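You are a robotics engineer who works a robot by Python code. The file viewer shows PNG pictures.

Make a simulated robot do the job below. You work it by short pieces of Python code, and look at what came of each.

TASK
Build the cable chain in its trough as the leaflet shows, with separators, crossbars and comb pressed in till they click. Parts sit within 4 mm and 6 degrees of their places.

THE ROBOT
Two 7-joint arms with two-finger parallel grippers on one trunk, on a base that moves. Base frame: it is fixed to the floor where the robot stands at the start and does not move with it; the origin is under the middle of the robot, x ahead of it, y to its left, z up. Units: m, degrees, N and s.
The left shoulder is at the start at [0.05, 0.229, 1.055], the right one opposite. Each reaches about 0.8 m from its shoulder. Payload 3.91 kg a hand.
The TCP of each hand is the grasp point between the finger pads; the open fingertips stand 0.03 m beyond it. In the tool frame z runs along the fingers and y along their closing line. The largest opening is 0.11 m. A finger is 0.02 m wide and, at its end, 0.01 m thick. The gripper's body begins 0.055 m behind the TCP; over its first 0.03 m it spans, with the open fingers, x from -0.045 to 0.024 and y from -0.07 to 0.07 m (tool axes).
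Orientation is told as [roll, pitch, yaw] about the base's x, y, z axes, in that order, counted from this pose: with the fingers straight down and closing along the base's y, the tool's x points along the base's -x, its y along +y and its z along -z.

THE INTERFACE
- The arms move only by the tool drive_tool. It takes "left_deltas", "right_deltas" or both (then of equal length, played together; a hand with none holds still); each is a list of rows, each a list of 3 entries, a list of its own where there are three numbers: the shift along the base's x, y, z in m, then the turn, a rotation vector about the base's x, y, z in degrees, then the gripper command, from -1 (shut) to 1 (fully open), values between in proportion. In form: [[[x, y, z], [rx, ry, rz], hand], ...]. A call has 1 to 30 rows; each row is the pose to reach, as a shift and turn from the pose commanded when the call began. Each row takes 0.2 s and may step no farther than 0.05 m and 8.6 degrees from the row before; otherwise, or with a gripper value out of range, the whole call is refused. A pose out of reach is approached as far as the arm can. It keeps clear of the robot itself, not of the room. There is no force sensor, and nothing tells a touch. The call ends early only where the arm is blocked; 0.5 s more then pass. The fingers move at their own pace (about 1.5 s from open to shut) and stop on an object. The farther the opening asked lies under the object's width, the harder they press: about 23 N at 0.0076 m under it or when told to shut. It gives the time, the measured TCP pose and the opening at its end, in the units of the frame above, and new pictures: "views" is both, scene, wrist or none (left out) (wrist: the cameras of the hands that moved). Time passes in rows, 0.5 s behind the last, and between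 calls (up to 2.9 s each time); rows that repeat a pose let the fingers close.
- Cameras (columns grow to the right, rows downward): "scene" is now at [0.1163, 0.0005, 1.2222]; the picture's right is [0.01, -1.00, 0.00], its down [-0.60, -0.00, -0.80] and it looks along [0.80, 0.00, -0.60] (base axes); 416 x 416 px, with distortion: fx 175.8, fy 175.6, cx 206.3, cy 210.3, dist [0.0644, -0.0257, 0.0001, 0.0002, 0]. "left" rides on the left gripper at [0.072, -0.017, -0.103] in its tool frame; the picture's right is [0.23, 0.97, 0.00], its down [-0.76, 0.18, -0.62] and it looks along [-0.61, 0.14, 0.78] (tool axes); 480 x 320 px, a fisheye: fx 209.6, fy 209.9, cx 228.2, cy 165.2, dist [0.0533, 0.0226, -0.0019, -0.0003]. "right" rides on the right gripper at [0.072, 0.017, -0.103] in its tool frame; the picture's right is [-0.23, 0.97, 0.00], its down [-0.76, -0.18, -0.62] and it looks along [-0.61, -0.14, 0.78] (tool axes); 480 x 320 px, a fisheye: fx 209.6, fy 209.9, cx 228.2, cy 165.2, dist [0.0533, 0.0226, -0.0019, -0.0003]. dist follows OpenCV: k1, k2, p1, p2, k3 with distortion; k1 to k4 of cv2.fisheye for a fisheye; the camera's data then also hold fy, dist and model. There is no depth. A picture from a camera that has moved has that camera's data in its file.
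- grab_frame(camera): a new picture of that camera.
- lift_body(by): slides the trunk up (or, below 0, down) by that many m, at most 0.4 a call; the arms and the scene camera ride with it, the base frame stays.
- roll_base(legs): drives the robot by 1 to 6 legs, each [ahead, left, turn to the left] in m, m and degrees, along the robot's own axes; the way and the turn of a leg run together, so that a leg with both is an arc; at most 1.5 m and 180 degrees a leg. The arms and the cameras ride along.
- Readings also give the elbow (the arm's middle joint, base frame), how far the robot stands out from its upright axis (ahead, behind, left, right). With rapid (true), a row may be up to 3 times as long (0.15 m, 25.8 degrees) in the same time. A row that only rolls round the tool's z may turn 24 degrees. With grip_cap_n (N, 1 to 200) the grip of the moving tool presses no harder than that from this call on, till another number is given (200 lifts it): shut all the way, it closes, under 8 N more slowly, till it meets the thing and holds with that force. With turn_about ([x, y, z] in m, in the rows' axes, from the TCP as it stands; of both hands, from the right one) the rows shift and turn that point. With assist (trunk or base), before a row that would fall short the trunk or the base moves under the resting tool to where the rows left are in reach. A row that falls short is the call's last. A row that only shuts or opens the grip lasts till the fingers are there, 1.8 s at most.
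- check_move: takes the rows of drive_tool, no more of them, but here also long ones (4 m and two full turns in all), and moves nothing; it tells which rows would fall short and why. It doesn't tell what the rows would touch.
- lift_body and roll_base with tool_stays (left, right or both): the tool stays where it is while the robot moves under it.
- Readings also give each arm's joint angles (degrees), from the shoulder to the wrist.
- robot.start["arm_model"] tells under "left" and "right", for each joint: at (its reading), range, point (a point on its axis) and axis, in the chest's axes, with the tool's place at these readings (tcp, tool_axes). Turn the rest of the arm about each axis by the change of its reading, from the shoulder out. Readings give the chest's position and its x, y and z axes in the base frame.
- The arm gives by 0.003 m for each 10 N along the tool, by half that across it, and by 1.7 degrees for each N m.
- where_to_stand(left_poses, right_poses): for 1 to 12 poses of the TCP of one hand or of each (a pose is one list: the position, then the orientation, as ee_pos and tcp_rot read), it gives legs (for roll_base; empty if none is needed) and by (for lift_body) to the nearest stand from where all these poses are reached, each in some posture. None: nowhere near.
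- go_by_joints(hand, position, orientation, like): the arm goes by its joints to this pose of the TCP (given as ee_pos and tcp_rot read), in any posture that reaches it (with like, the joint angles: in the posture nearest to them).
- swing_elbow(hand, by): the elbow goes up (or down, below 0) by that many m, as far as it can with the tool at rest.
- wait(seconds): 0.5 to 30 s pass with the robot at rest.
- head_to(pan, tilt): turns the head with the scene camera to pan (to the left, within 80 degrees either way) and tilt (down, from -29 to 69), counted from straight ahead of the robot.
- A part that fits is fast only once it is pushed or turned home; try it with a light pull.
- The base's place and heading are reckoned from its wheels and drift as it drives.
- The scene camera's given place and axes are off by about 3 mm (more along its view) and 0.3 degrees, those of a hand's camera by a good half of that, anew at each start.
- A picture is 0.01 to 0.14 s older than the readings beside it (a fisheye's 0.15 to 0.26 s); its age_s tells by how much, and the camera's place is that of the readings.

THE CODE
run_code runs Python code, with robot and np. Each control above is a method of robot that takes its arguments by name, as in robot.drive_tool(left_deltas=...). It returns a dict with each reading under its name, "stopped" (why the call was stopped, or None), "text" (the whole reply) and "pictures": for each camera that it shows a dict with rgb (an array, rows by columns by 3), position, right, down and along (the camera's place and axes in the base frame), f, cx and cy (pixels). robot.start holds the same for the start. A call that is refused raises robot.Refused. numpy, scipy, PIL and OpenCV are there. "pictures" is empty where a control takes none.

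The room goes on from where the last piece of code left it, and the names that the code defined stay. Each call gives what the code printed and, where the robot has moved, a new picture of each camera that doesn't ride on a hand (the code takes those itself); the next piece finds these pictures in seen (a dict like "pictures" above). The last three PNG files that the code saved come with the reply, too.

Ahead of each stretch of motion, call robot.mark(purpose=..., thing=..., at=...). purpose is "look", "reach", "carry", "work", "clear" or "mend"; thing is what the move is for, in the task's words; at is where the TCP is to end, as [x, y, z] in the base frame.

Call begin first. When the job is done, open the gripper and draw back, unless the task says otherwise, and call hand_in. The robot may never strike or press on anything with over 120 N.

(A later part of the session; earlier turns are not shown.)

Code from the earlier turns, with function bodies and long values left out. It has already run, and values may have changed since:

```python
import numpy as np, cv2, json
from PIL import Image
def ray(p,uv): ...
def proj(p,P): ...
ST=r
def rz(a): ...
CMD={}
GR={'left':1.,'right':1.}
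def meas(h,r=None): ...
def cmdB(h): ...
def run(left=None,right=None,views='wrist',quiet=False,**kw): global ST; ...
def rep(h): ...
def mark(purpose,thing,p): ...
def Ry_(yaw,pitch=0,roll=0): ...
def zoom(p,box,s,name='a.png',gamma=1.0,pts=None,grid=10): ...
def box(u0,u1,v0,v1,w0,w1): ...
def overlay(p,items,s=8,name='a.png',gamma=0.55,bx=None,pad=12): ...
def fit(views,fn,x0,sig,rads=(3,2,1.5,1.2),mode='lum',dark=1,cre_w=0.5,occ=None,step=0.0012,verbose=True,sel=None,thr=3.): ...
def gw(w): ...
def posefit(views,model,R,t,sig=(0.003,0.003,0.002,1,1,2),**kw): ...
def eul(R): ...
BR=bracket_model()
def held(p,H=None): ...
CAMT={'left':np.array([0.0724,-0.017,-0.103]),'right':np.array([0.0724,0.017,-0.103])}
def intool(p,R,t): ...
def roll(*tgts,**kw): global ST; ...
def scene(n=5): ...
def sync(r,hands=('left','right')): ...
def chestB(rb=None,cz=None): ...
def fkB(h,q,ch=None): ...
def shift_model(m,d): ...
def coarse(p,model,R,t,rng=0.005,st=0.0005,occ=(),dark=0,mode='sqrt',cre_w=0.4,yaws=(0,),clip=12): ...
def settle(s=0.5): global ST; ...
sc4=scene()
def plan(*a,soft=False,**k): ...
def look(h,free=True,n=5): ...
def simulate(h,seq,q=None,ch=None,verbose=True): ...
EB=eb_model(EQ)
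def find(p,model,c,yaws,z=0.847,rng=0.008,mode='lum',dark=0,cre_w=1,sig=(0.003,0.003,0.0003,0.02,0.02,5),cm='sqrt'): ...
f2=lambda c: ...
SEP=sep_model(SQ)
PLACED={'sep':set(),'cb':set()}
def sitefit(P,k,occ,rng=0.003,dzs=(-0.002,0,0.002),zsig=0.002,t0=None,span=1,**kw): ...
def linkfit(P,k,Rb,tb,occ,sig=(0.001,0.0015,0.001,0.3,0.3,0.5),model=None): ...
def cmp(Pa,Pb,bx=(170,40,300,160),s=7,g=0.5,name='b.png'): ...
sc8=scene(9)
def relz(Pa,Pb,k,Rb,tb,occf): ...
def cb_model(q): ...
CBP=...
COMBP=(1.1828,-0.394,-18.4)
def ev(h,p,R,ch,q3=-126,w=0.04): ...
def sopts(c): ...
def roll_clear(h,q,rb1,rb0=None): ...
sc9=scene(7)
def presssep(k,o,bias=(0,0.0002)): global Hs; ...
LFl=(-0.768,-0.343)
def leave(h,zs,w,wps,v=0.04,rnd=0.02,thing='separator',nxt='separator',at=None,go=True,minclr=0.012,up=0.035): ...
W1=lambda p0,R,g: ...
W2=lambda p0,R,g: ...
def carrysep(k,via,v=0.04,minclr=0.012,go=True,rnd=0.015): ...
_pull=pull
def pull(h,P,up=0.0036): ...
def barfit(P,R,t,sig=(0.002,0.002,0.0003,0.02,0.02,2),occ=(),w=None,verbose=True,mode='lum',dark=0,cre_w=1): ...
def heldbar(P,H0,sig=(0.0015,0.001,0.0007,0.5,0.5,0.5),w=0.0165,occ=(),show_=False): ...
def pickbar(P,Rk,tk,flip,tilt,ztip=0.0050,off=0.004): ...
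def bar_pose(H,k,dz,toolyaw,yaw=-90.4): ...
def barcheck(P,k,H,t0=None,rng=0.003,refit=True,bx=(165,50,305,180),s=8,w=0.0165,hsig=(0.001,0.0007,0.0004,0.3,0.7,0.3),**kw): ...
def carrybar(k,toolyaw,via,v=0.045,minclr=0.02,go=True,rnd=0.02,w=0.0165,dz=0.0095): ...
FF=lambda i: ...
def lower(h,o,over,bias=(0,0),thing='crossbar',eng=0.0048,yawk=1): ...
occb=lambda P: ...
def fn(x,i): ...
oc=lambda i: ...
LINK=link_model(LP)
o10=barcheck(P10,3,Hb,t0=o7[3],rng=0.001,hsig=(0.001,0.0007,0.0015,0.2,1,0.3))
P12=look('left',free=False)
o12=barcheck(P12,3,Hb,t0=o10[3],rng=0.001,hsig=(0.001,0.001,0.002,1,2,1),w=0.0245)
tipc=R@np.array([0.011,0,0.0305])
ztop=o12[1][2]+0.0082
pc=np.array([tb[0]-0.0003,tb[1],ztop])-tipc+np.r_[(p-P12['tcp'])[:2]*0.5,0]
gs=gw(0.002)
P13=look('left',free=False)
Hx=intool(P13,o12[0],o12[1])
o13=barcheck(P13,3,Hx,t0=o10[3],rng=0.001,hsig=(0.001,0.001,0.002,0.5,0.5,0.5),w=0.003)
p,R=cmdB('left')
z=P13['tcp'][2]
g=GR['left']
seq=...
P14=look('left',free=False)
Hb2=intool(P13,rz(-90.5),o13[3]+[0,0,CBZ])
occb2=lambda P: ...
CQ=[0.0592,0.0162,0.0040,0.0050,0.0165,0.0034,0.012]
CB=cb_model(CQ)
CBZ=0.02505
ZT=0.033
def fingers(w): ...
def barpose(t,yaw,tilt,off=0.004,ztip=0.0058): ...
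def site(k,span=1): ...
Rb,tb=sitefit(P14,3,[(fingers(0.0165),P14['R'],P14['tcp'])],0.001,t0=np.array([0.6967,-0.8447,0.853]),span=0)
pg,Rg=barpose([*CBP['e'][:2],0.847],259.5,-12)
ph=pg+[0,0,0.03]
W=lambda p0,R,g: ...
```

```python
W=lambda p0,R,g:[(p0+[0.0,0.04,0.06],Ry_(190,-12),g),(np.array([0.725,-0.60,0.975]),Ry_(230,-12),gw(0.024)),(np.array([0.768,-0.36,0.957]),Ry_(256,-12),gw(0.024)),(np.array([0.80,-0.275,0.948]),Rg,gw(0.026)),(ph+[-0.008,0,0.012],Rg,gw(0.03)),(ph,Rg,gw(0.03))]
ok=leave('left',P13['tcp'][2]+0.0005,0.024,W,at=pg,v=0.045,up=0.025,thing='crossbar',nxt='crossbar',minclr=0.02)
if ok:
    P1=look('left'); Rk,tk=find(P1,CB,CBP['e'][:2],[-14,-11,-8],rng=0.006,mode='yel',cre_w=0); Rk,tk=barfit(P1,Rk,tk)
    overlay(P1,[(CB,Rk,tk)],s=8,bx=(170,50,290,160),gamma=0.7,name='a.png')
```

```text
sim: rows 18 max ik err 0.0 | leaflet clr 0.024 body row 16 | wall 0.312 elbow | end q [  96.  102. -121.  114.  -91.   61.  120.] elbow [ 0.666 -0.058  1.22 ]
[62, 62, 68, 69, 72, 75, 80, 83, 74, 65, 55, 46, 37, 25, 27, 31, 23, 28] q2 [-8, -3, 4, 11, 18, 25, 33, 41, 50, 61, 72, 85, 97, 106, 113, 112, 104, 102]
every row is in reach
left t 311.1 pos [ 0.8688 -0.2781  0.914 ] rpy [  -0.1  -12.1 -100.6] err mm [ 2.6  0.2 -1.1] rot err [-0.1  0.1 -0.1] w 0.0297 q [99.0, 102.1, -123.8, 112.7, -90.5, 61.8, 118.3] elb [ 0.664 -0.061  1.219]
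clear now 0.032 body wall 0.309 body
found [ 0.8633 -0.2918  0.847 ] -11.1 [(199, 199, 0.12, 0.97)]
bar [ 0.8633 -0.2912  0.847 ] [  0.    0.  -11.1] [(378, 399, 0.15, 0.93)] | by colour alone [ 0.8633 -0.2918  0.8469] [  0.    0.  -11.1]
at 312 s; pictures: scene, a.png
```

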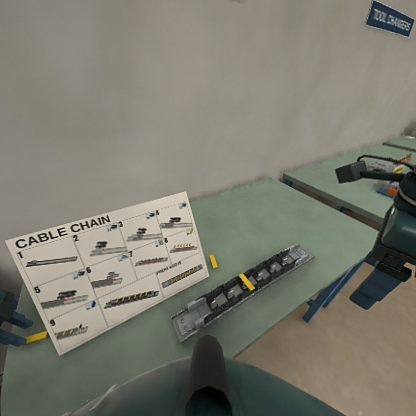

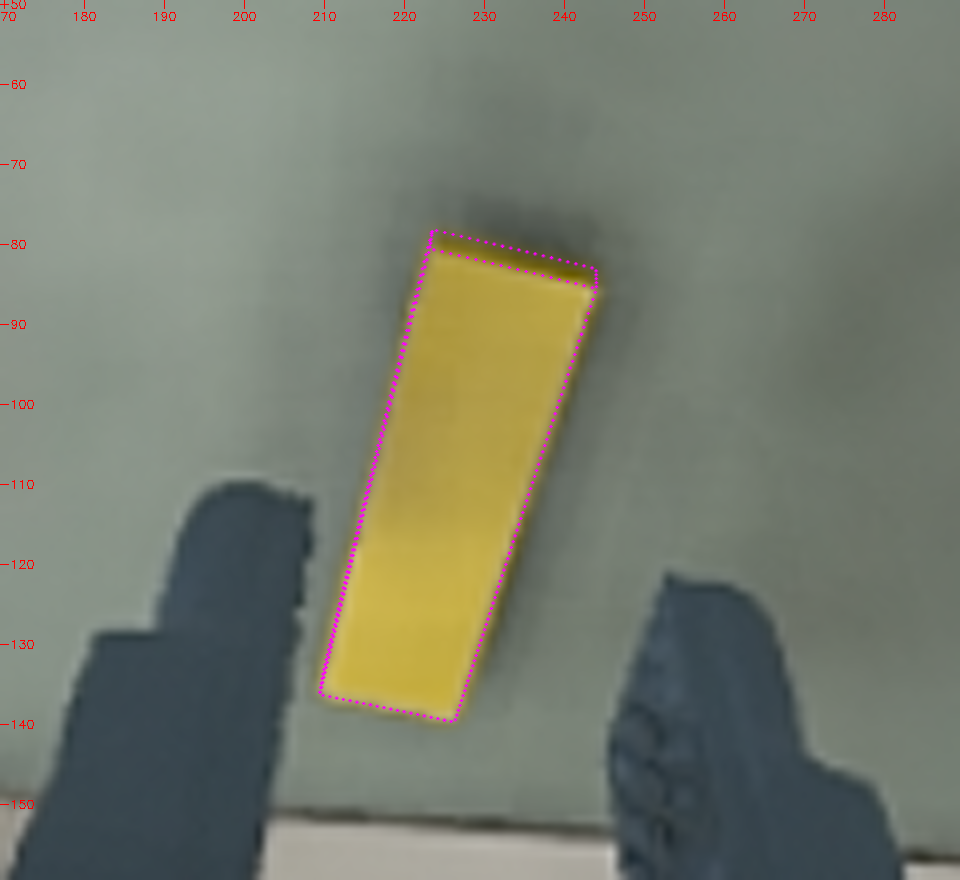

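```python
P2,Hb=pickbar(P1,Rk,tk,270,-12,ztip=0.0064)
```

```text
sim: rows 4 max ik err 0.0 | leaflet clr 0.027 body row 2 | wall 0.314 body | end q [  94.   99. -126.  112.  -92.   55.  120.] elbow [ 0.68  -0.064  1.221]
left t 313.2 pos [ 0.8641 -0.2797  0.8855] rpy [   0.   -12.1 -101.2] err mm [-0.1  0.4 -0.9] rot err [-0.1  0.  -0.1] w 0.0154 q [96.4, 99.4, -127.4, 111.1, -91.2, 55.2, 118.2] elb [ 0.674 -0.066  1.218]
clear now 0.032 body wall 0.312 body
planned [-2.6 -0.2 40.1] tcp z 0.8857 is 0.8858
bar [ 0.8623 -0.2908  0.8475] [  0.    0.  -11.1] [(206, 212, 0.17, 0.92)] | by colour alone [ 0.8623 -0.2913  0.8471] [  0.2   0.1 -11.2]
in tool mm [-2.09 -0.24 39.67] rot [-0.04  0.06 -0.1 ]
at 314 s; pictures: scene, a.png
```

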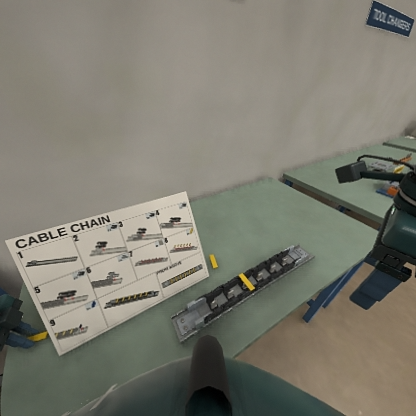

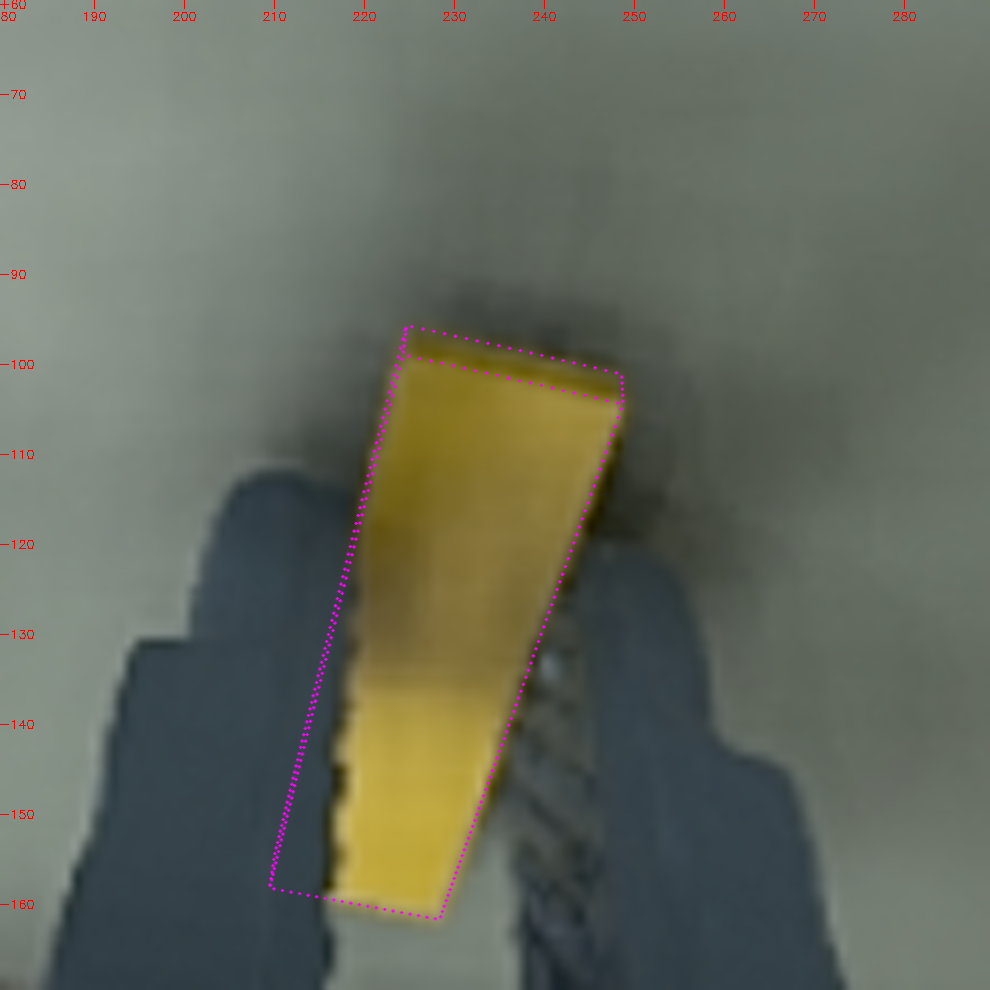

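```python
Hb=(Hb[0],np.array([-0.0022,-0.0002,0.0397])); CHo=np.array([0.6975,-0.7240,0.8515])
def barcheck(P,k,H,t0=None,rng=0.003,refit=True,bx=(165,50,305,180),s=8,w=0.0165,hsig=(0.001,0.0007,0.0003,0.2,0.3,0.3),**kw):
    if refit: H=heldbar(P,H,sig=hsig,w=w)
    Rh,th=held(P,H); occ=[(fingers(w),P['R'],P['tcp']),(CB,Rh,th)]
    Rb,tb=sitefit(P,k,occ,rng,t0=t0,**kw); print('site',tb,eul(Rb).round(2),fit.q)
    Rb,tb=linkfit(P,k,Rb,tb,occ,sig=(0.001,0.0015,0.001,0.2,0.2,0.5),model=site(k,0)); d=th+Rh@[0,0,0.005]-tb-Rb@[0,0,CBZ+0.005]
    print('link',tb,eul(Rb).round(2),'\nbar',th,eul(Rh).round(1),'tcp',P['tcp'],'bar-seat mm',(d*1000).round(2))
    overlay(P,[(site(k,0),Rb,tb),(CB,Rh,th)],s=s,bx=bx,gamma=0.6)
    return Rh,th,Rb,tb,d
p,R=cmdB('left')
P3,o=carrybar(2,180,lambda tp,Rp:[(p+[0,0.003,0.028],R),(np.array([0.845,-0.272,0.94]),R),(np.array([0.795,-0.275,0.955]),R),(np.array([0.766,-0.36,0.96]),Ry_(256,-12)),(np.array([0.725,-0.58,0.975]),Ry_(225,-12)),(np.r_[tp[:2]+[0.002,0.03],0.962],Ry_(184,-12))],minclr=0.02,dz=0.0085)
```

```text
[ 0.7076 -0.7843  0.9234] [  0.0002 -12.0025 179.6   ]
sim: rows 18 max ik err 0.0 | leaflet clr 0.026 body row 1 | wall 0.312 elbow | end q [  83.    3. -105.   79.  -82.   71.  104.] elbow [ 0.817 -0.504  1.193]
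[28, 26, 39, 38, 41, 51, 59, 68, 76, 79, 75, 67, 61, 56, 52, 49, 38, 31] held 0.024
[[0.712, -0.723, 0.964], [0.71, -0.755, 0.96], [0.708, -0.784, 0.938], [0.708, -0.784, 0.923]]
every row is in reach
left t 317.8 pos [ 0.7071 -0.7856  0.9226] rpy [  0.2 -11.8 179.3] err mm [-0.5 -1.3 -0.8] rot err [-0.2 -0.2 -0.3] w 0.0153 q [82.7, 3.9, -104.0, 79.9, -82.9, 71.2, 103.6] elb [ 0.815 -0.502  1.193]
bar [ 0.6971 -0.7853  0.8844] [  0.3  -0.1 -90.4] [(205, 213, 0.17, 0.92)] | by colour alone [ 0.6971 -0.7853  0.8844] [  0.2  -0.1 -90.4]
in tool mm [-2.06 -0.2  39.57] rot [-0.03  0.06 -0.23]
site [ 0.6958 -0.7853  0.8518] [  0.04  -0.   -90.46] [(1852, 2268, 0.33, 0.67)]
fit (used, of, median px, good share) [(870, 971, 0.29, 0.77)]
link [ 0.6956 -0.7851  0.8514] [  0.24   0.17 -90.58] 
bar [ 0.6971 -0.7853  0.8844] [  0.3  -0.1 -90.4] tcp [ 0.7072 -0.7855  0.9227] bar-seat mm [ 1.59 -0.05  8.  ]
at 318 s; pictures: scene, a.png
```

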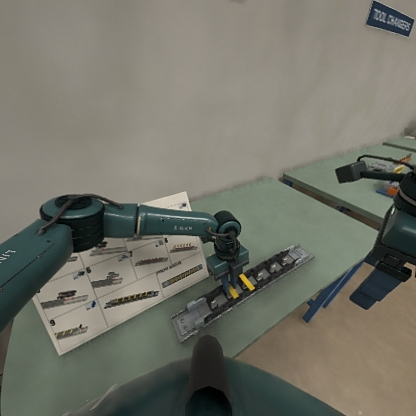

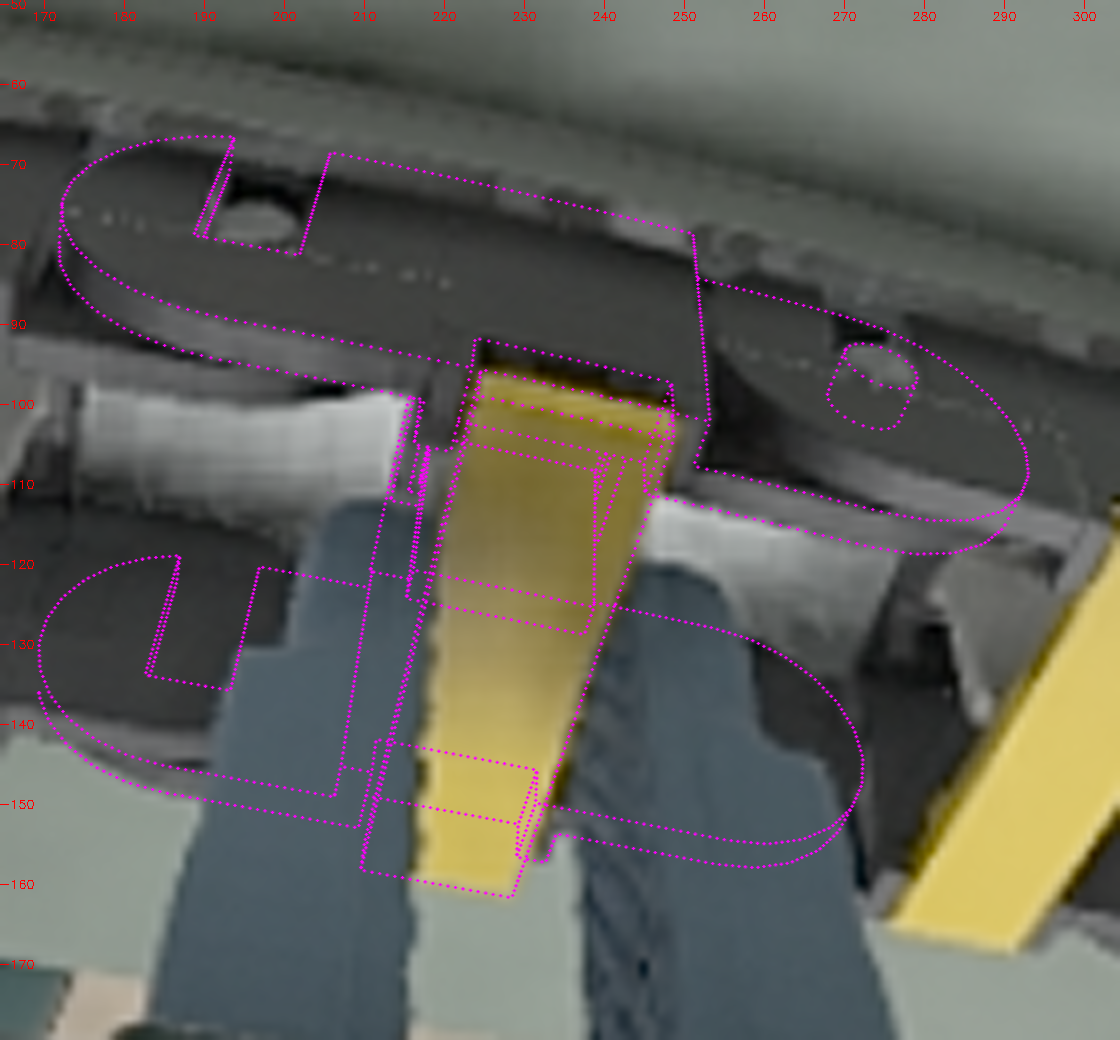

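```python
def enter(o,to=0.0025,bias=(-0.0005,-0.0002),thing='crossbar',eng=0.005,yawk=1,h='left'):
    Rh,th,Rb,tb,d=o; p,R=cmdB(h); dy=yawk*((eul(Rb)[2]-eul(Rh)[2]+90)%180-90); R=rz(dy)@R
    sw=(rz(dy)-np.eye(3))@(th-meas(h)[0]); dd=np.array([-d[0]+bias[0]-sw[0],-d[1]+bias[1]-sw[1],0]); gap=d[2]
    mark('work',thing,p+dd-[0,0,gap])
    zs=[max(0,(gap-eng-0.0012)*0.4),max(gap-eng-0.0012,0),gap-eng+0.0008,gap-to]
    run(**{h:[(p+dd-[0,0,a],R,GR[h]) for a in zs]},views='none')
    P=look(h,free=False); print('force about',round((P['tcp'][2]-cmdB(h)[0][2])/0.0003),'N'); return P
Hb=(Hb[0],intool(P3,o[0],o[1])[1])
P4=enter(o); o4=barcheck(P4,2,Hb,t0=o[3],rng=0.001)
```

```text
left t 319.4 pos [ 0.7061 -0.7858  0.9182] rpy [  0.2 -11.8 179.4] err mm [ 0.7 -1.   0.5] rot err [-0.2 -0.2  0.1] w 0.0153 q [82.3, 3.8, -104.4, 79.8, -83.3, 70.7, 103.9] elb [ 0.816 -0.504  1.188]
force about 0 N
bar [ 0.6957 -0.7854  0.8794] [  0.3  -0.2 -90.4] [(214, 215, 0.18, 0.92)] | by colour alone [ 0.6959 -0.7854  0.8795] [  0.2  -0.2 -90.4]
in tool mm [-2.06 -0.14 39.58] rot [-0.01  0.04 -0.15]
site [ 0.6961 -0.7854  0.8512] [  0.03  -0.01 -90.38] [(1810, 2264, 0.3, 0.66)]
fit (used, of, median px, good share) [(867, 978, 0.27, 0.74)]
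link [ 0.6963 -0.7854  0.8512] [  0.31   0.13 -90.49] 
bar [ 0.6957 -0.7854  0.8794] [  0.3  -0.2 -90.4] tcp [ 0.7058 -0.7855  0.9178] bar-seat mm [-0.48  0.15  3.24]
at 320 s; pictures: scene, a.png
```

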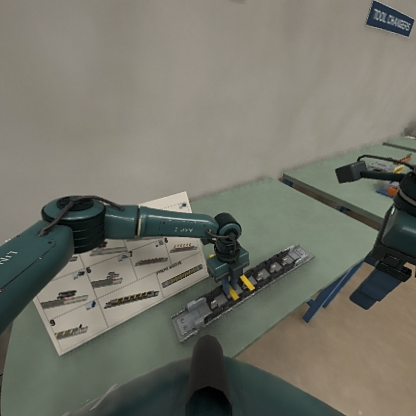

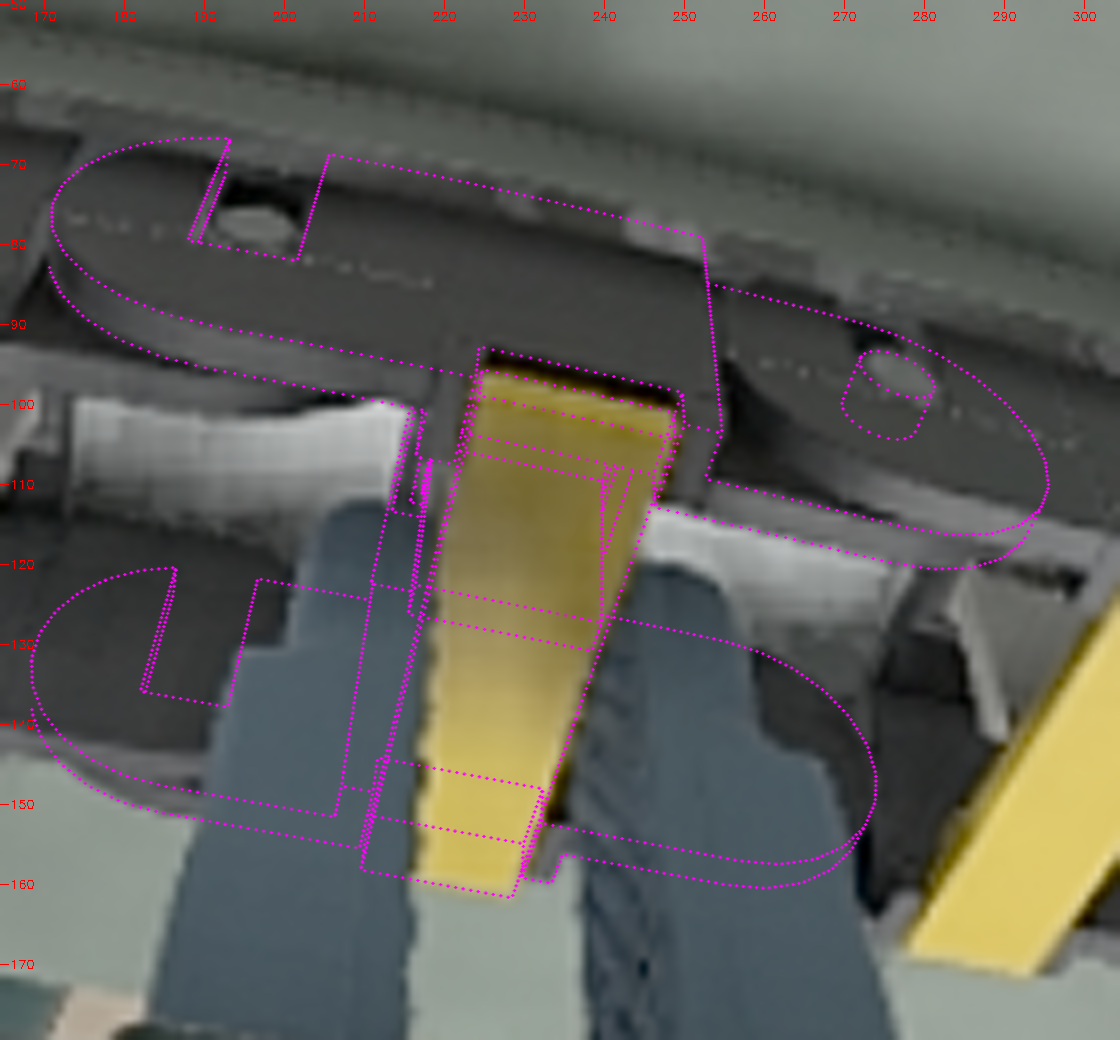

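```python
def pressbar(k,o4,over=0.0085,w=0.0165,**kw):
    p,R=cmdB('left'); gap=o4[4][2]-0.0005; g=GR['left']
    run(left=[(p-[0,0,a],R,g) for a in(gap,gap+over*0.4,gap+over*0.75,gap+over)],views='none',quiet=True); P5=look('left',free=False); rep('left')
    f=(P5['tcp'][2]-cmdB('left')[0][2])/0.0003; print('force',round(f))
    o5=barcheck(P5,k,Hb,t0=o4[3],rng=0.001,hsig=(0.001,0.0007,0.001,0.2,0.7,0.3),w=w,**kw)
    if o5[4][2]>0.0016: return P5,o5,None
    oc=lambda P:[(fingers(w),P['R'],P['tcp']),(CB,*held(P,Hb))]
    P7=_pull('left',P5,0.004); relz(P5,P7,k,o5[2],o5[3],oc); cmp(P5,P7,kw.get('bx',(165,50,305,180)),s=6)
    return P5,o5,P7
P5,o5,P7=pressbar(2,o4)
```

```text
left t 321.5 pos [ 0.7054 -0.7844  0.915 ] rpy [  0.6 -12.  179.4] err mm [0.  0.4 8.6] rot err [-0.6  0.   0.2] w 0.0153 q [81.8, 3.9, -104.4, 79.5, -83.6, 70.1, 103.5] elb [ 0.815 -0.504  1.187]
force 28
bar [ 0.6952 -0.7843  0.877 ] [  0.2  -0.6 -90.4] [(213, 214, 0.19, 0.93)] | by colour alone [ 0.6951 -0.7844  0.8768] [  0.1  -0.6 -90.3]
in tool mm [-1.95 -0.21 39.21] rot [ 0.    0.18 -0.15]
site [ 0.6963 -0.7843  0.8523] [  0.03  -0.02 -90.51] [(1758, 2251, 0.35, 0.62)]
fit (used, of, median px, good share) [(815, 957, 0.29, 0.7)]
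link [ 0.696  -0.7839  0.8514] [  0.36   0.14 -90.48] 
bar [ 0.6952 -0.7843  0.877 ] [  0.2  -0.6 -90.4] tcp [ 0.7053 -0.7841  0.9149] bar-seat mm [-0.6  -0.23  0.54]
left t 322.4 pos [ 0.7047 -0.7833  0.9194] rpy [  0.5 -11.8 179.4] err mm [-0.7  1.5  0.5] rot err [-0.5 -0.2  0.1] w 0.0153 q [82.3, 4.0, -104.3, 80.1, -83.5, 70.5, 104.0] elb [ 0.817 -0.502  1.189]
tool rose 3.5 | moved against the tool (mm): [(2, array([-0.2, -0.1, -0.3])), (1, array([-0.3,  0.2, -1.2])), (3, array([-0.3, -0.2, -1.2]))]
at 323 s; pictures: scene, a.png, b.png
```

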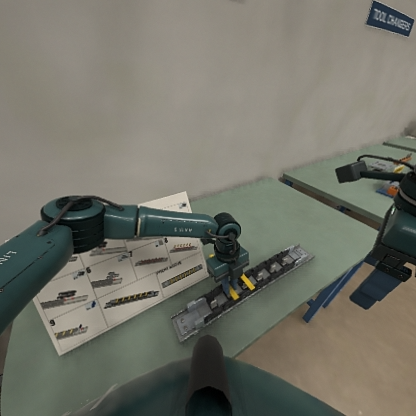

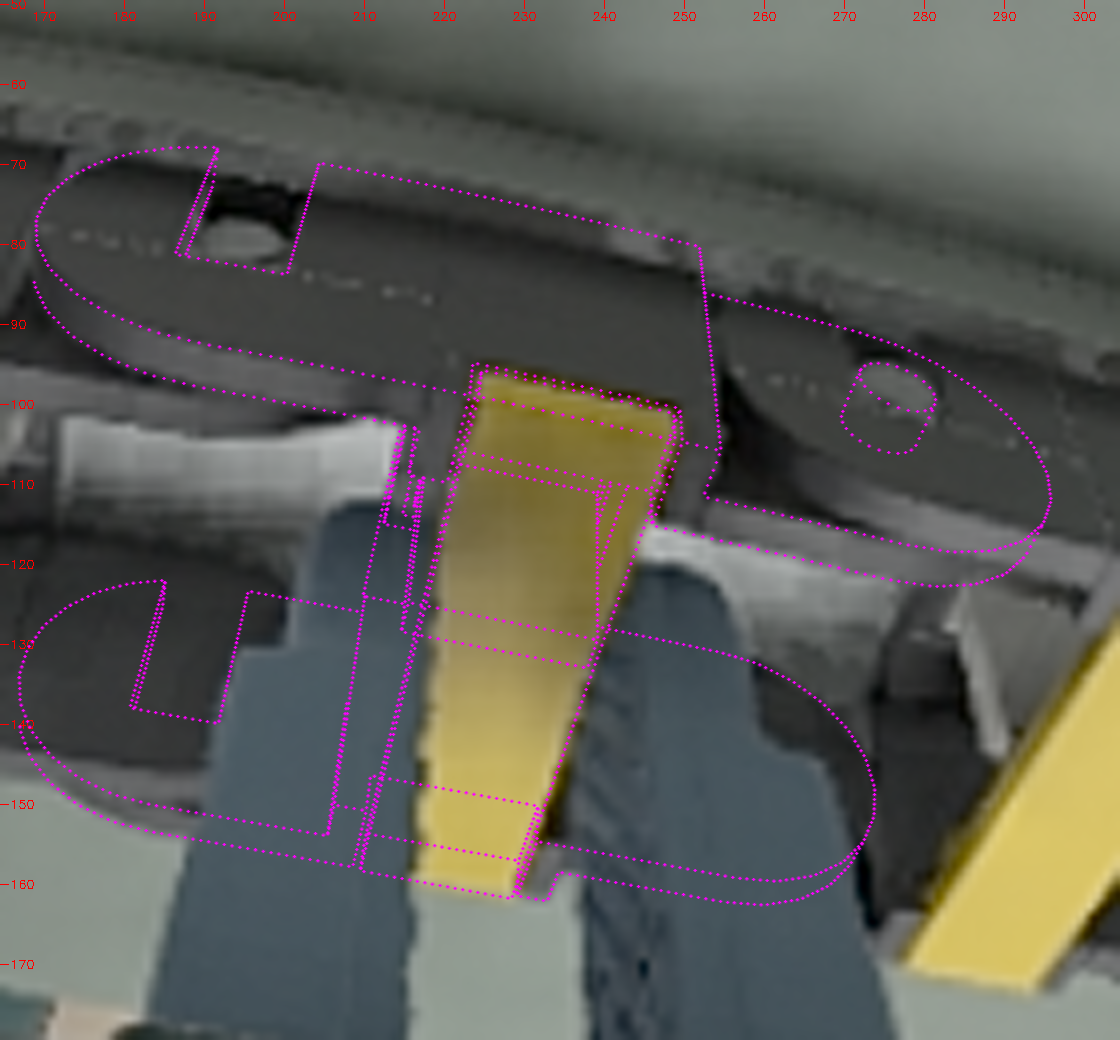

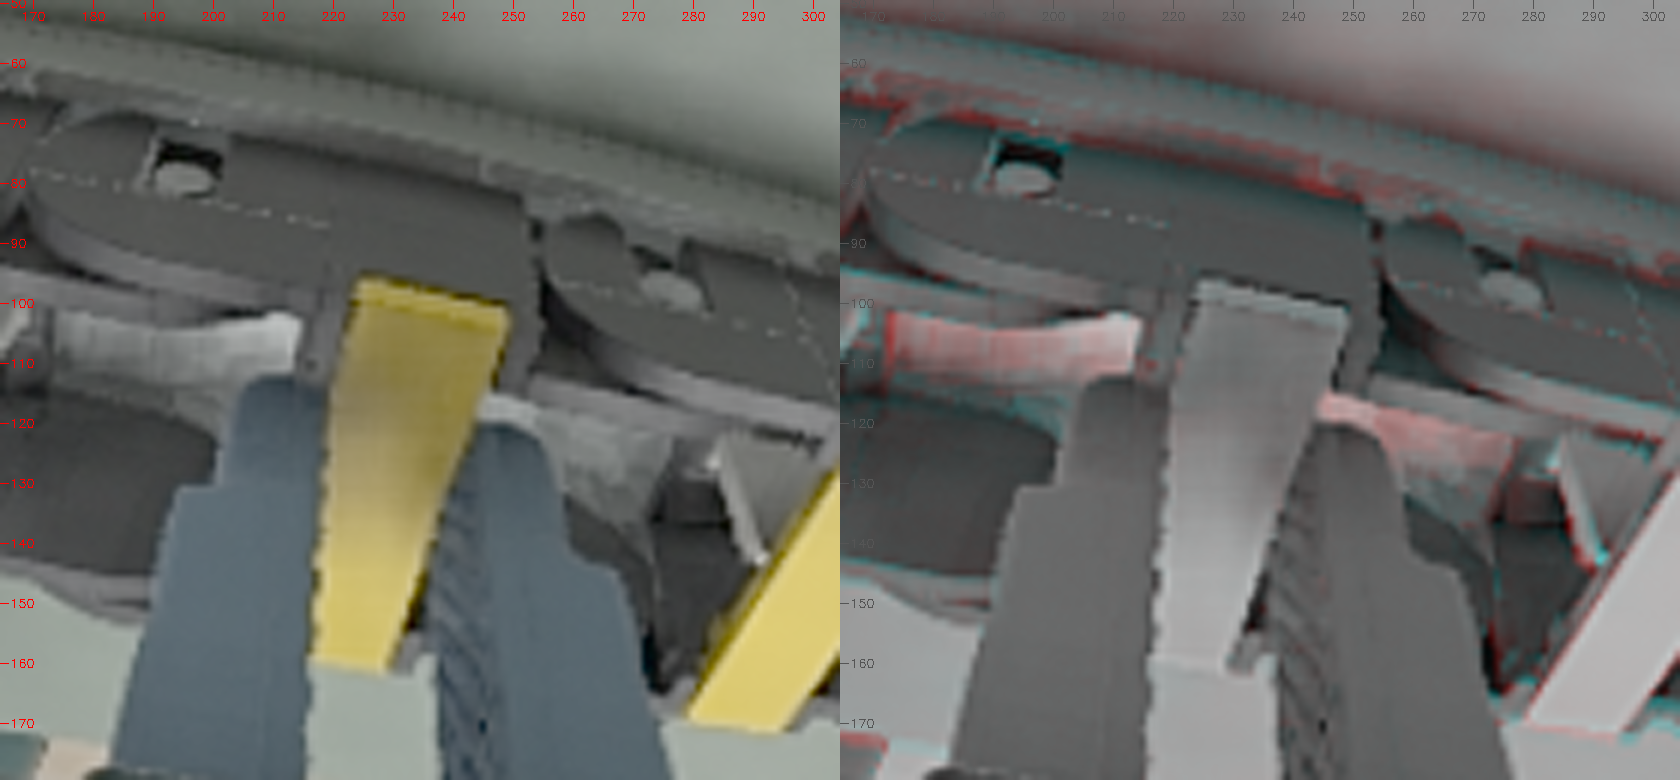

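```python
PLACED['cb'].add(2)
sc11=scene(9)
R_,t_=find(sc11,CB,CBP['f'][:2],[70,74,78],rng=0.008,mode='yel',cre_w=0); CBP['f']=(t_[0],t_[1],eul(R_)[2])
def endpose(t,yaw,tilt,uc=None,zc=0.0058):
    """grip by the ends with the fingertips' lower corner, which stays inside the notch's window"""
    R=Ry_(yaw,tilt); s=-np.sign(tilt); xh=Ry_(yaw)[:,0]*s; a=np.radians(abs(tilt)); dep=0.00995-zc
    uc=(dep/np.tan(a)-dep*np.tan(a))/2+0.0005 if uc is None else uc
    return np.array(t)+xh*uc+[0,0,zc]-R@np.array([0.010*s,-0.0002,ZT]),R
def combpose(t,yaw,tilt,zt=0.011):
    R=Ry_(yaw,tilt); return np.array(t)+[0,0,zt]-R@np.array([0,-0.0002,ZT]),R
def best(opts,ch,h='left',q3=-124):
    rs=[(ev(h,p,R,ch,q3,w),tag) for (p,R),tag,w in opts]; rs=[(r,t) for r,t in rs if r and abs(r[2][6])<166 and r[2][3]>18 and r[3]>0.015]
    if not rs: return '      -      '
    r,t=max(rs,key=lambda a:min(a[0][0],0.04)); return '%3d q2=%3d %-8s'%(r[0]*1000,r[2][1],t)
P0=lambda k:[*CBP[k][:2],0.847]
eo=lambda k:[(endpose(P0(k),CBP[k][2]+y,tl),'e%d,%d'%(y,tl),0.07) for y,tl in((0,-17),(0,-22),(180,20))]
wo=lambda k:[(barpose(P0(k),CBP[k][2]+y,tl),'w%d,%d'%(y,tl),0.03) for y in(90,270) for tl in(-14,14)]
T={'a':eo('a'),'b':eo('b')+wo('b'),'f':eo('f')+wo('f'),'c':eo('c'),'comb':[(combpose([*COMBP[:2],0.847],COMBP[2]+y,tl),'%d,%d'%(y,tl),0.045) for y,tl in((0,-12),(0,-18),(180,18),(180,24))],
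 'eb':[(combpose([0.696,-1.111,0.855],y,tl),'%d,%d'%(y,tl),0.045) for y,tl in((-90,-15),(90,18))]}
for hd in(-50,-55,-60):
    for l in(-0.52,-0.58,-0.62,-0.66,-0.70):
        ch=chestB((0.39,l,hd),1.236); print(hd,l,' | '.join(k+' '+best(v,ch) for k,v in T.items()))
```

```text
found [ 0.8332 -0.8074  0.847 ] 68.6 [(110, 198, 0.13, 0.49)]
-50 -0.52 a  -6 q2= 34 e0,-22   | b -30 q2= 23 e0,-22   | f  11 q2= 13 e0,-17   | c  20 q2= 62 e0,-17   | comb       -       | eb       -      
-50 -0.58 a  10 q2= 44 e0,-17   | b  -6 q2= 34 e0,-17   | f  11 q2= 24 e0,-17   | c  19 q2= 70 e0,-17   | comb       -       | eb 169 q2=-17 90,18   
-50 -0.62 a  16 q2= 51 e0,-17   | b   3 q2= 42 e0,-17   | f  11 q2= 31 e0,-17   | c  17 q2= 74 e0,-17   | comb  14 q2= 80 0,-12    | eb 144 q2= -9 -90,-15 
-50 -0.66 a  19 q2= 57 e0,-17   | b   7 q2= 49 e0,-17   | f  11 q2= 38 e0,-17   | c  14 q2= 77 e0,-17   | comb  11 q2= 80 0,-12    | eb 125 q2= -1 -90,-15 
-50 -0.7 a  19 q2= 63 e0,-17   | b   9 q2= 56 e0,-17   | f  11 q2= 46 e0,-17   | c  12 q2= 80 e0,-17   | comb   3 q2= 84 0,-18    | eb 115 q2=  5 -90,-15 
-55 -0.52 a   8 q2= 45 e0,-22   | b -14 q2= 34 e0,-22   | f  11 q2= 21 e0,-17   | c  25 q2= 71 e0,-17   | comb       -       | eb       -      
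-55 -0.58 a  20 q2= 53 e0,-17   | b   4 q2= 43 e0,-17   | f  11 q2= 32 e0,-17   | c  22 q2= 78 e0,-17   | comb       -       | eb 146 q2= -7 90,18   
-55 -0.62 a  23 q2= 60 e0,-17   | b  10 q2= 51 e0,-17   | f  11 q2= 39 e0,-17   | c  20 q2= 82 e0,-17   | comb  18 q2= 87 0,-12    | eb 130 q2= -1 -90,-15 
-55 -0.66 a  24 q2= 66 e0,-17   | b  13 q2= 58 e0,-17   | f  11 q2= 46 e0,-17   | c  17 q2= 85 e0,-17   | comb  16 q2= 87 0,-12    | eb 116 q2=  5 -90,-15 
-55 -0.7 a  23 q2= 72 e0,-17   | b  19 q2= 55 w90,14   | f  11 q2= 53 e0,-17   | c  15 q2= 87 e0,-17   | comb   9 q2= 90 0,-18    | eb 109 q2= 12 -90,-15 
-60 -0.52 a  18 q2= 52 e0,-17   | b  -2 q2= 41 e0,-17   | f  11 q2= 29 e0,-17   | c  27 q2= 80 e0,-17   | comb       -       | eb       -      
-60 -0.58 a  27 q2= 63 e0,-17   | b  12 q2= 53 e0,-17   | f  11 q2= 40 e0,-17   | c  24 q2= 87 e0,-17   | comb       -       | eb 138 q2=  0 -90,-15 
-60 -0.62 a  28 q2= 69 e0,-17   | b  15 q2= 60 e0,-17   | f  11 q2= 47 e0,-17   | c  21 q2= 90 e0,-17   | comb  23 q2= 93 0,-12    | eb 119 q2=  6 -90,-15 
-60 -0.66 a  27 q2= 75 e0,-17   | b  18 q2= 57 w90,14   | f  11 q2= 54 e0,-17   | c  19 q2= 93 e0,-17   | comb  22 q2= 91 0,-12    | eb 110 q2= 13 -90,-15 
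-60 -0.7 a  24 q2= 81 e0,-17   | b  25 q2= 64 w90,14   | f  11 q2= 62 e0,-17   | c  12 q2= 97 e0,-22   | comb  16 q2= 92 0,-18    | eb 105 q2= 19 -90,-15
at 323 s; pictures: none, as the robot has not moved
```

```python
for rb in[(0.39,-0.56,-55),(0.39,-0.61,-57),(0.39,-0.645,-57),(0.39,-0.68,-58)]:
    ch=chestB(rb,1.236); print('---',rb)
    for y,tl in((0,-10),(0,-15),(0,-22),(0,-28),(180,22),(180,28)):
        print(' comb',y,tl,ev('left',*combpose([*COMBP[:2],0.847],COMBP[2]+y,tl,0.013),ch,-124,0.045))
    for tl in(-13,-17): print(' b end',tl,ev('left',*endpose(P0('b'),CBP['b'][2],tl),ch,-124,0.07))
    for tl in(14,20): print(' b w',tl,ev('left',*barpose(P0('b'),CBP['b'][2]+90,tl),ch,-124,0.03))
ch=chestB((0.39,-0.645,-57),1.236)
for y,tl in((0,-17),(0,-24),(180,17),(180,24)): print('f end',y,tl,ev('left',*endpose(P0('f'),CBP['f'][2]+y,tl),ch,-124,0.07))
for y,tl in((90,14),(90,20),(270,-14),(270,-20)): print('f w',y,tl,ev('left',*barpose(P0('f'),CBP['f'][2]+y,tl),ch,-124,0.03))
for uv in([86.5,164],[365,210]):
    d=ray(P7,np.array([uv]))[0]@P7['R']; c=CAMT['left']; s=(-0.053-c[2])/d[2]; print('body corner',c+s*d)
```

```text
--- (0.39, -0.56, -55)
 comb 0 -10 (0.023, 'fore', [84, 83, -124, 50, -61, 50, 175], 0.021)
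 comb 0 -15 (0.017, 'fore', [86, 88, -124, 57, -67, 44, 179], 0.03)
 comb 0 -22 (0.009, 'fore', [87, 93, -124, 65, -74, 35, -175], 0.042)
 comb 0 -28 (0.002, 'fore', [85, 96, -124, 70, -80, 26, -169], 0.048)
 comb 180 22 (0.009, 'fore', [87, 93, -124, 65, -74, 35, 5], 0.009)
 comb 180 28 (0.002, 'fore', [85, 96, -124, 70, -81, 26, 10], 0.026)
 b end -13 (-0.001, 'fore', [84, 36, -124, 41, -68, 50, -156], 0.092)
 b end -17 (-0.0, 'fore', [85, 39, -124, 48, -75, 45, -150], 0.096)
 b w 14 None
 b w 20 None
--- (0.39, -0.61, -57)
 comb 0 -10 (0.022, 'fore', [79, 88, -124, 45, -52, 50, 164], 0.021)
 comb 0 -15 (0.016, 'fore', [82, 93, -124, 52, -57, 43, 167], 0.03)
 comb 0 -22 (0.005, 'fore', [83, 98, -124, 60, -61, 34, 170], 0.042)
 comb 0 -28 (-0.005, 'fore', [81, 101, -124, 65, -62, 25, 170], 0.048)
 comb 180 22 (0.004, 'fore', [83, 98, -124, 60, -62, 34, -9], 0.009)
 comb 180 28 (-0.005, 'fore', [81, 101, -124, 66, -62, 25, -8], 0.026)
 b end -13 (0.015, 'fore', [88, 51, -124, 58, -77, 48, -151], 0.092)
 b end -17 (0.012, 'fore', [88, 53, -124, 62, -84, 44, -145], 0.096)
 b w 14 (-0.007, 'fore', [78, 39, -124, 21, -37, 68, -96], 0.05)
 b w 20 None
--- (0.39, -0.645, -57)
 comb 0 -10 (0.021, 'fore', [73, 88, -124, 39, -42, 50, 155], 0.021)
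 comb 0 -15 (0.016, 'fore', [76, 93, -124, 47, -46, 43, 157], 0.03)
 comb 0 -22 (0.006, 'fore', [78, 98, -124, 55, -48, 33, 158], 0.042)
 comb 0 -28 (-0.003, 'fore', [76, 101, -124, 61, -44, 24, 154], 0.048)
 comb 180 22 (0.006, 'fore', [78, 98, -124, 55, -48, 33, -21], 0.009)
 comb 180 28 (-0.004, 'fore', [76, 101, -124, 61, -45, 24, -25], 0.026)
 b end -13 (0.018, 'fore', [89, 57, -124, 64, -81, 47, -150], 0.092)
 b end -17 (0.014, 'fore', [89, 59, -124, 68, -87, 43, -144], 0.096)
 b w 14 (0.01, 'elbow', [81, 48, -124, 34, -42, 63, -94], 0.05)
 b w 20 (-0.0, 'elbow', [78, 47, -124, 28, -32, 66, -102], 0.04)
--- (0.39, -0.68, -58)
 comb 0 -10 (0.016, 'fore', [59, 86, -124, 30, -22, 53, 143], 0.021)
 comb 0 -15 (0.017, 'fore', [64, 92, -124, 39, -27, 44, 144], 0.03)
 comb 0 -22 (0.01, 'fore', [66, 97, -124, 49, -25, 34, 141], 0.042)
 comb 0 -28 (0.002, 'fore', [64, 100, -124, 54, -15, 26, 131], 0.048)
 comb 180 22 (0.01, 'fore', [67, 97, -124, 49, -26, 34, -38], 0.009)
 comb 180 28 (0.002, 'fore', [64, 100, -124, 54, -15, 26, -47], 0.026)
 b end -13 (0.019, 'fore', [90, 65, -124, 70, -85, 46, -150], 0.092)
 b end -17 (0.014, 'fore', [90, 67, -124, 74, -91, 43, -145], 0.096)
 b w 14 (0.019, 'elbow', [83, 57, -124, 44, -45, 61, -93], 0.05)
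 b w 20 (0.011, 'elbow', [81, 56, -124, 38, -35, 63, -101], 0.04)
f end 0 -17 (0.011, 'finger', [91, 46, -124, 105, -96, 74, 5], 0.263)
f end 0 -24 (0.011, 'finger', [90, 42, -124, 101, -94, 80, 6], 0.271)
f end 180 17 (0.011, 'finger', [91, 46, -124, 105, -96, 74, -174], 0.263)
f end 180 24 (0.011, 'finger', [90, 42, -124, 101, -94, 80, -173], 0.271)
f w 90 14 (-0.005, 'body', [88, 59, -124, 122, -126, 65, 111], 0.256)
f w 90 20 (-0.001, 'finger', [85, 57, -124, 125, -135, 70, 118], 0.256)
f w 270 -14 (-0.017, 'body', [88, 59, -124, 122, -126, 65, -68], 0.256)
f w 270 -20 (-0.009, 'body', [85, 58, -124, 125, -135, 70, -61], 0.256)
body corner [ 0.0227 -0.0559 -0.053 ]
body corner [ 0.0228  0.056  -0.053 ]
at 323 s; pictures: none, as the robot has not moved
```

```python
a,Ra,pts,_=fkB('left',ST['left_joint angles'])
cam=sc11['position']; ax=(pts[5]-pts[3]); ax/=np.linalg.norm(ax); P_=[]
for s in np.linspace(0.1,0.95,18):
    c=pts[3]+s*(pts[5]-pts[3]); nn=np.cross(ax,c-cam); nn/=np.linalg.norm(nn); P_+=[c+0.042*nn,c-0.042*nn,c]
P_+=[[0.937,l,1.115] for l in LFl]
zoom(sc11,(0,170,260,300),6,'a.png',0.8,proj(sc11,np.array(P_)))
ims=[]
for p in(sc8,sc9,globals()['sc7'],sc4):
    uv=proj(p,[[0.937,-0.768,1.115]])[0]; x0=int(max(0,uv[0]-15)); y0=int(uv[1]-15); ims.append(zoom(p,(x0,y0,x0+30,y0+30),14,None,0.9,[uv],grid=5))
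Image.fromarray(np.hstack(ims)).save('b.png')
```

```text
at 323 s; pictures: a.png, b.png
```

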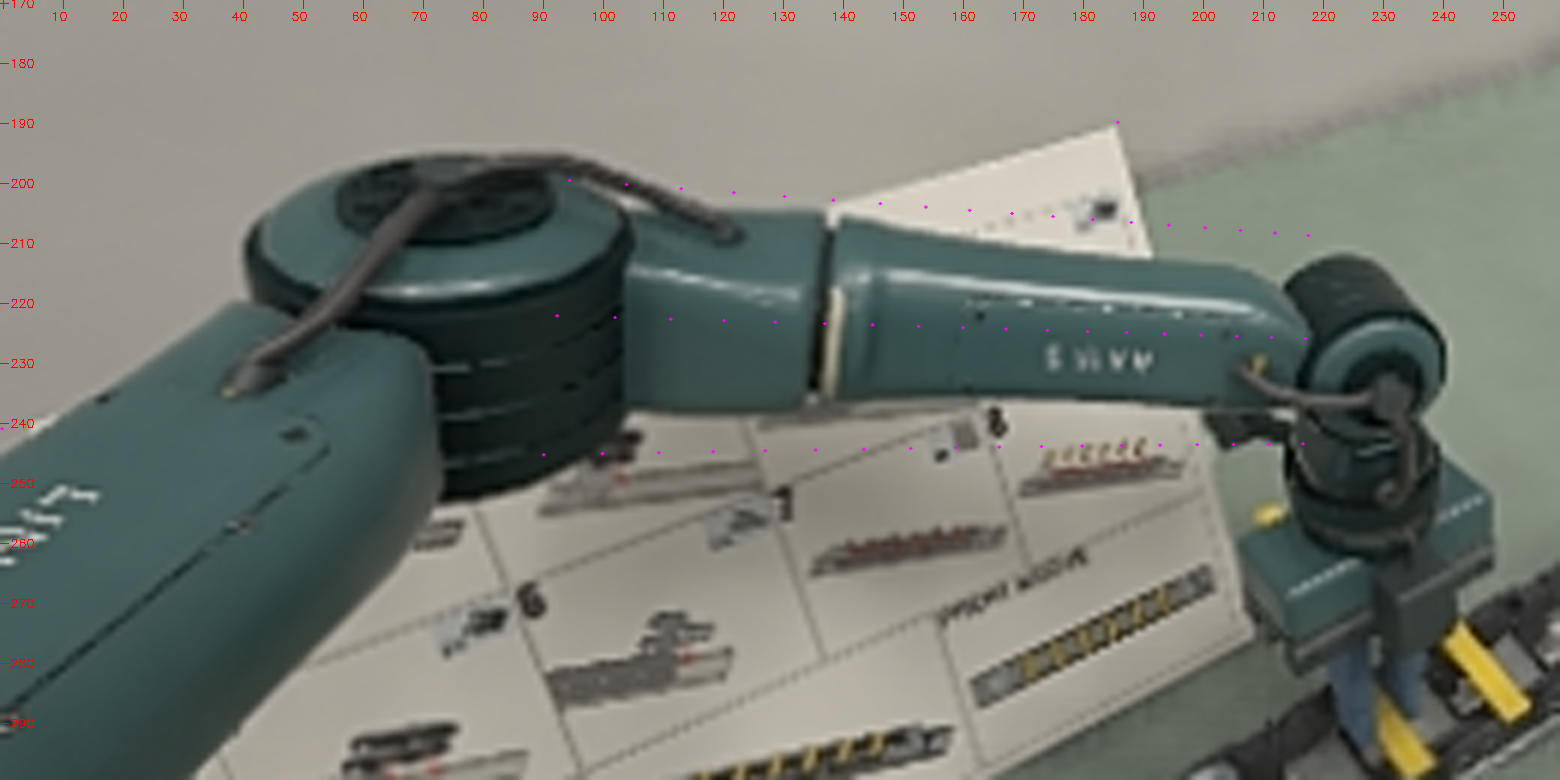

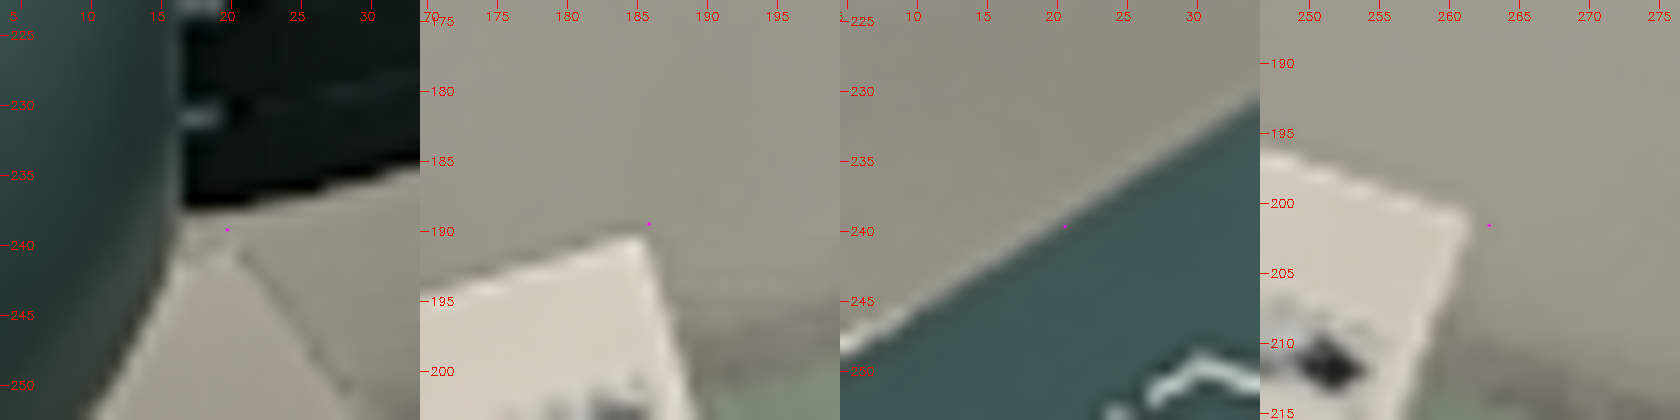

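```python
CBP['f']=(0.829,-0.808,73.)
L2s=np.array([0.386,-0.645,-57.])
W=lambda p0,R,g:[(p0+[0.005,0.04,0.06],Ry_(165,-12),g),(np.array([0.745,-0.62,0.985]),Ry_(108,-14),gw(0.06))]
Cs=CMD['left']; p,R=cmdB('left'); seq=plan('left',W(p,R,gw(0.024))); o_=simulate('left',seq); roll_clear('left',o_[-1][0],L2s)
ok=leave('left',P5['tcp'][2],0.024,W,v=0.04,up=0.025,thing='crossbar',nxt='crossbar',at=(0.825,-0.83,0.885),minclr=0.025)
if ok:
    roll((0.382,-0.575,-42),L2s); settle(); sync(ST); rep('left')
    sc12=scene(7)
    M=site(4,3); R_,t_=coarse(sc12,M,rz(-90.3),np.array([0.696,-0.905,0.8515]),0.01,0.002,yaws=(-1,0,1)); R_,t_=posefit(sc12,M,R_,t_,sig=(0.004,0.004,0.0005,0.05,0.05,1),dark=0,cre_w=0.4,rads=(1.5,1,0.8),step=0.002); print(t_,eul(R_))
    overlay(sc12,[(M,R_,t_)],s=None,gamma=0.7)
```

```text
sim: rows 12 max ik err 0.0 | leaflet clr 0.035 cam row 0 | wall 0.315 elbow | end q [  92.   26. -104.  110.  -84.   87.   41.] elbow [ 0.86 -0.39  1.24]
[(0.044, 'finger'), (0.05, 'finger'), (0.058, 'finger'), (0.067, 'elbow'), (0.067, 'elbow'), (0.068, 'elbow'), (0.07, 'elbow'), (0.074, 'elbow')]
sim: rows 12 max ik err 0.0 | leaflet clr 0.036 cam row 0 | wall 0.315 elbow | end q [  92.   26. -104.  110.  -84.   87.   41.] elbow [ 0.86 -0.39  1.24]
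[35, 44, 50, 51, 50, 51, 53, 56, 60, 61, 54, 52] q2 [2, 5, 8, 10, 12, 14, 16, 18, 20, 22, 25, 25]
every row is in reach
left t 326.8 pos [ 0.7436 -0.6193  0.9833] rpy [  0.2 -14.  107.8] err mm [-1.4  0.7 -1.7] rot err [-0.1  0.2 -0.2] w 0.0602 q [92.2, 26.9, -104.9, 110.1, -83.6, 86.8, 40.0] elb [ 0.861 -0.389  1.242]
clear now 0.049 finger wall 0.314 elbow
resync left [ 0.0044  0.0063 -0.0009]
resync right [ 0.0063  0.0051 -0.0001]
stopped None t 329.1 robot [  0.3816  -0.65   -56.8   ] chest z 1.2347 out [0.466, 0.295, 0.414, 0.57]
left t 329.7 pos [ 0.6566 -0.8922  0.9842] rpy [  0.2 -14.   81.4] err mm [0. 0. 0.] rot err [0. 0. 0.] w 0.0602 q [92.2, 27.0, -104.9, 110.2, -83.7, 86.8, 40.1] elb [ 0.857 -0.736  1.24 ]
fit (used, of, median px, good share) [(2637, 4069, 0.25, 0.62)]
[ 0.6955 -0.9051  0.851 ] [ -0.0099   0.0066 -90.0402]
at 330 s; pictures: scene, a.png
```

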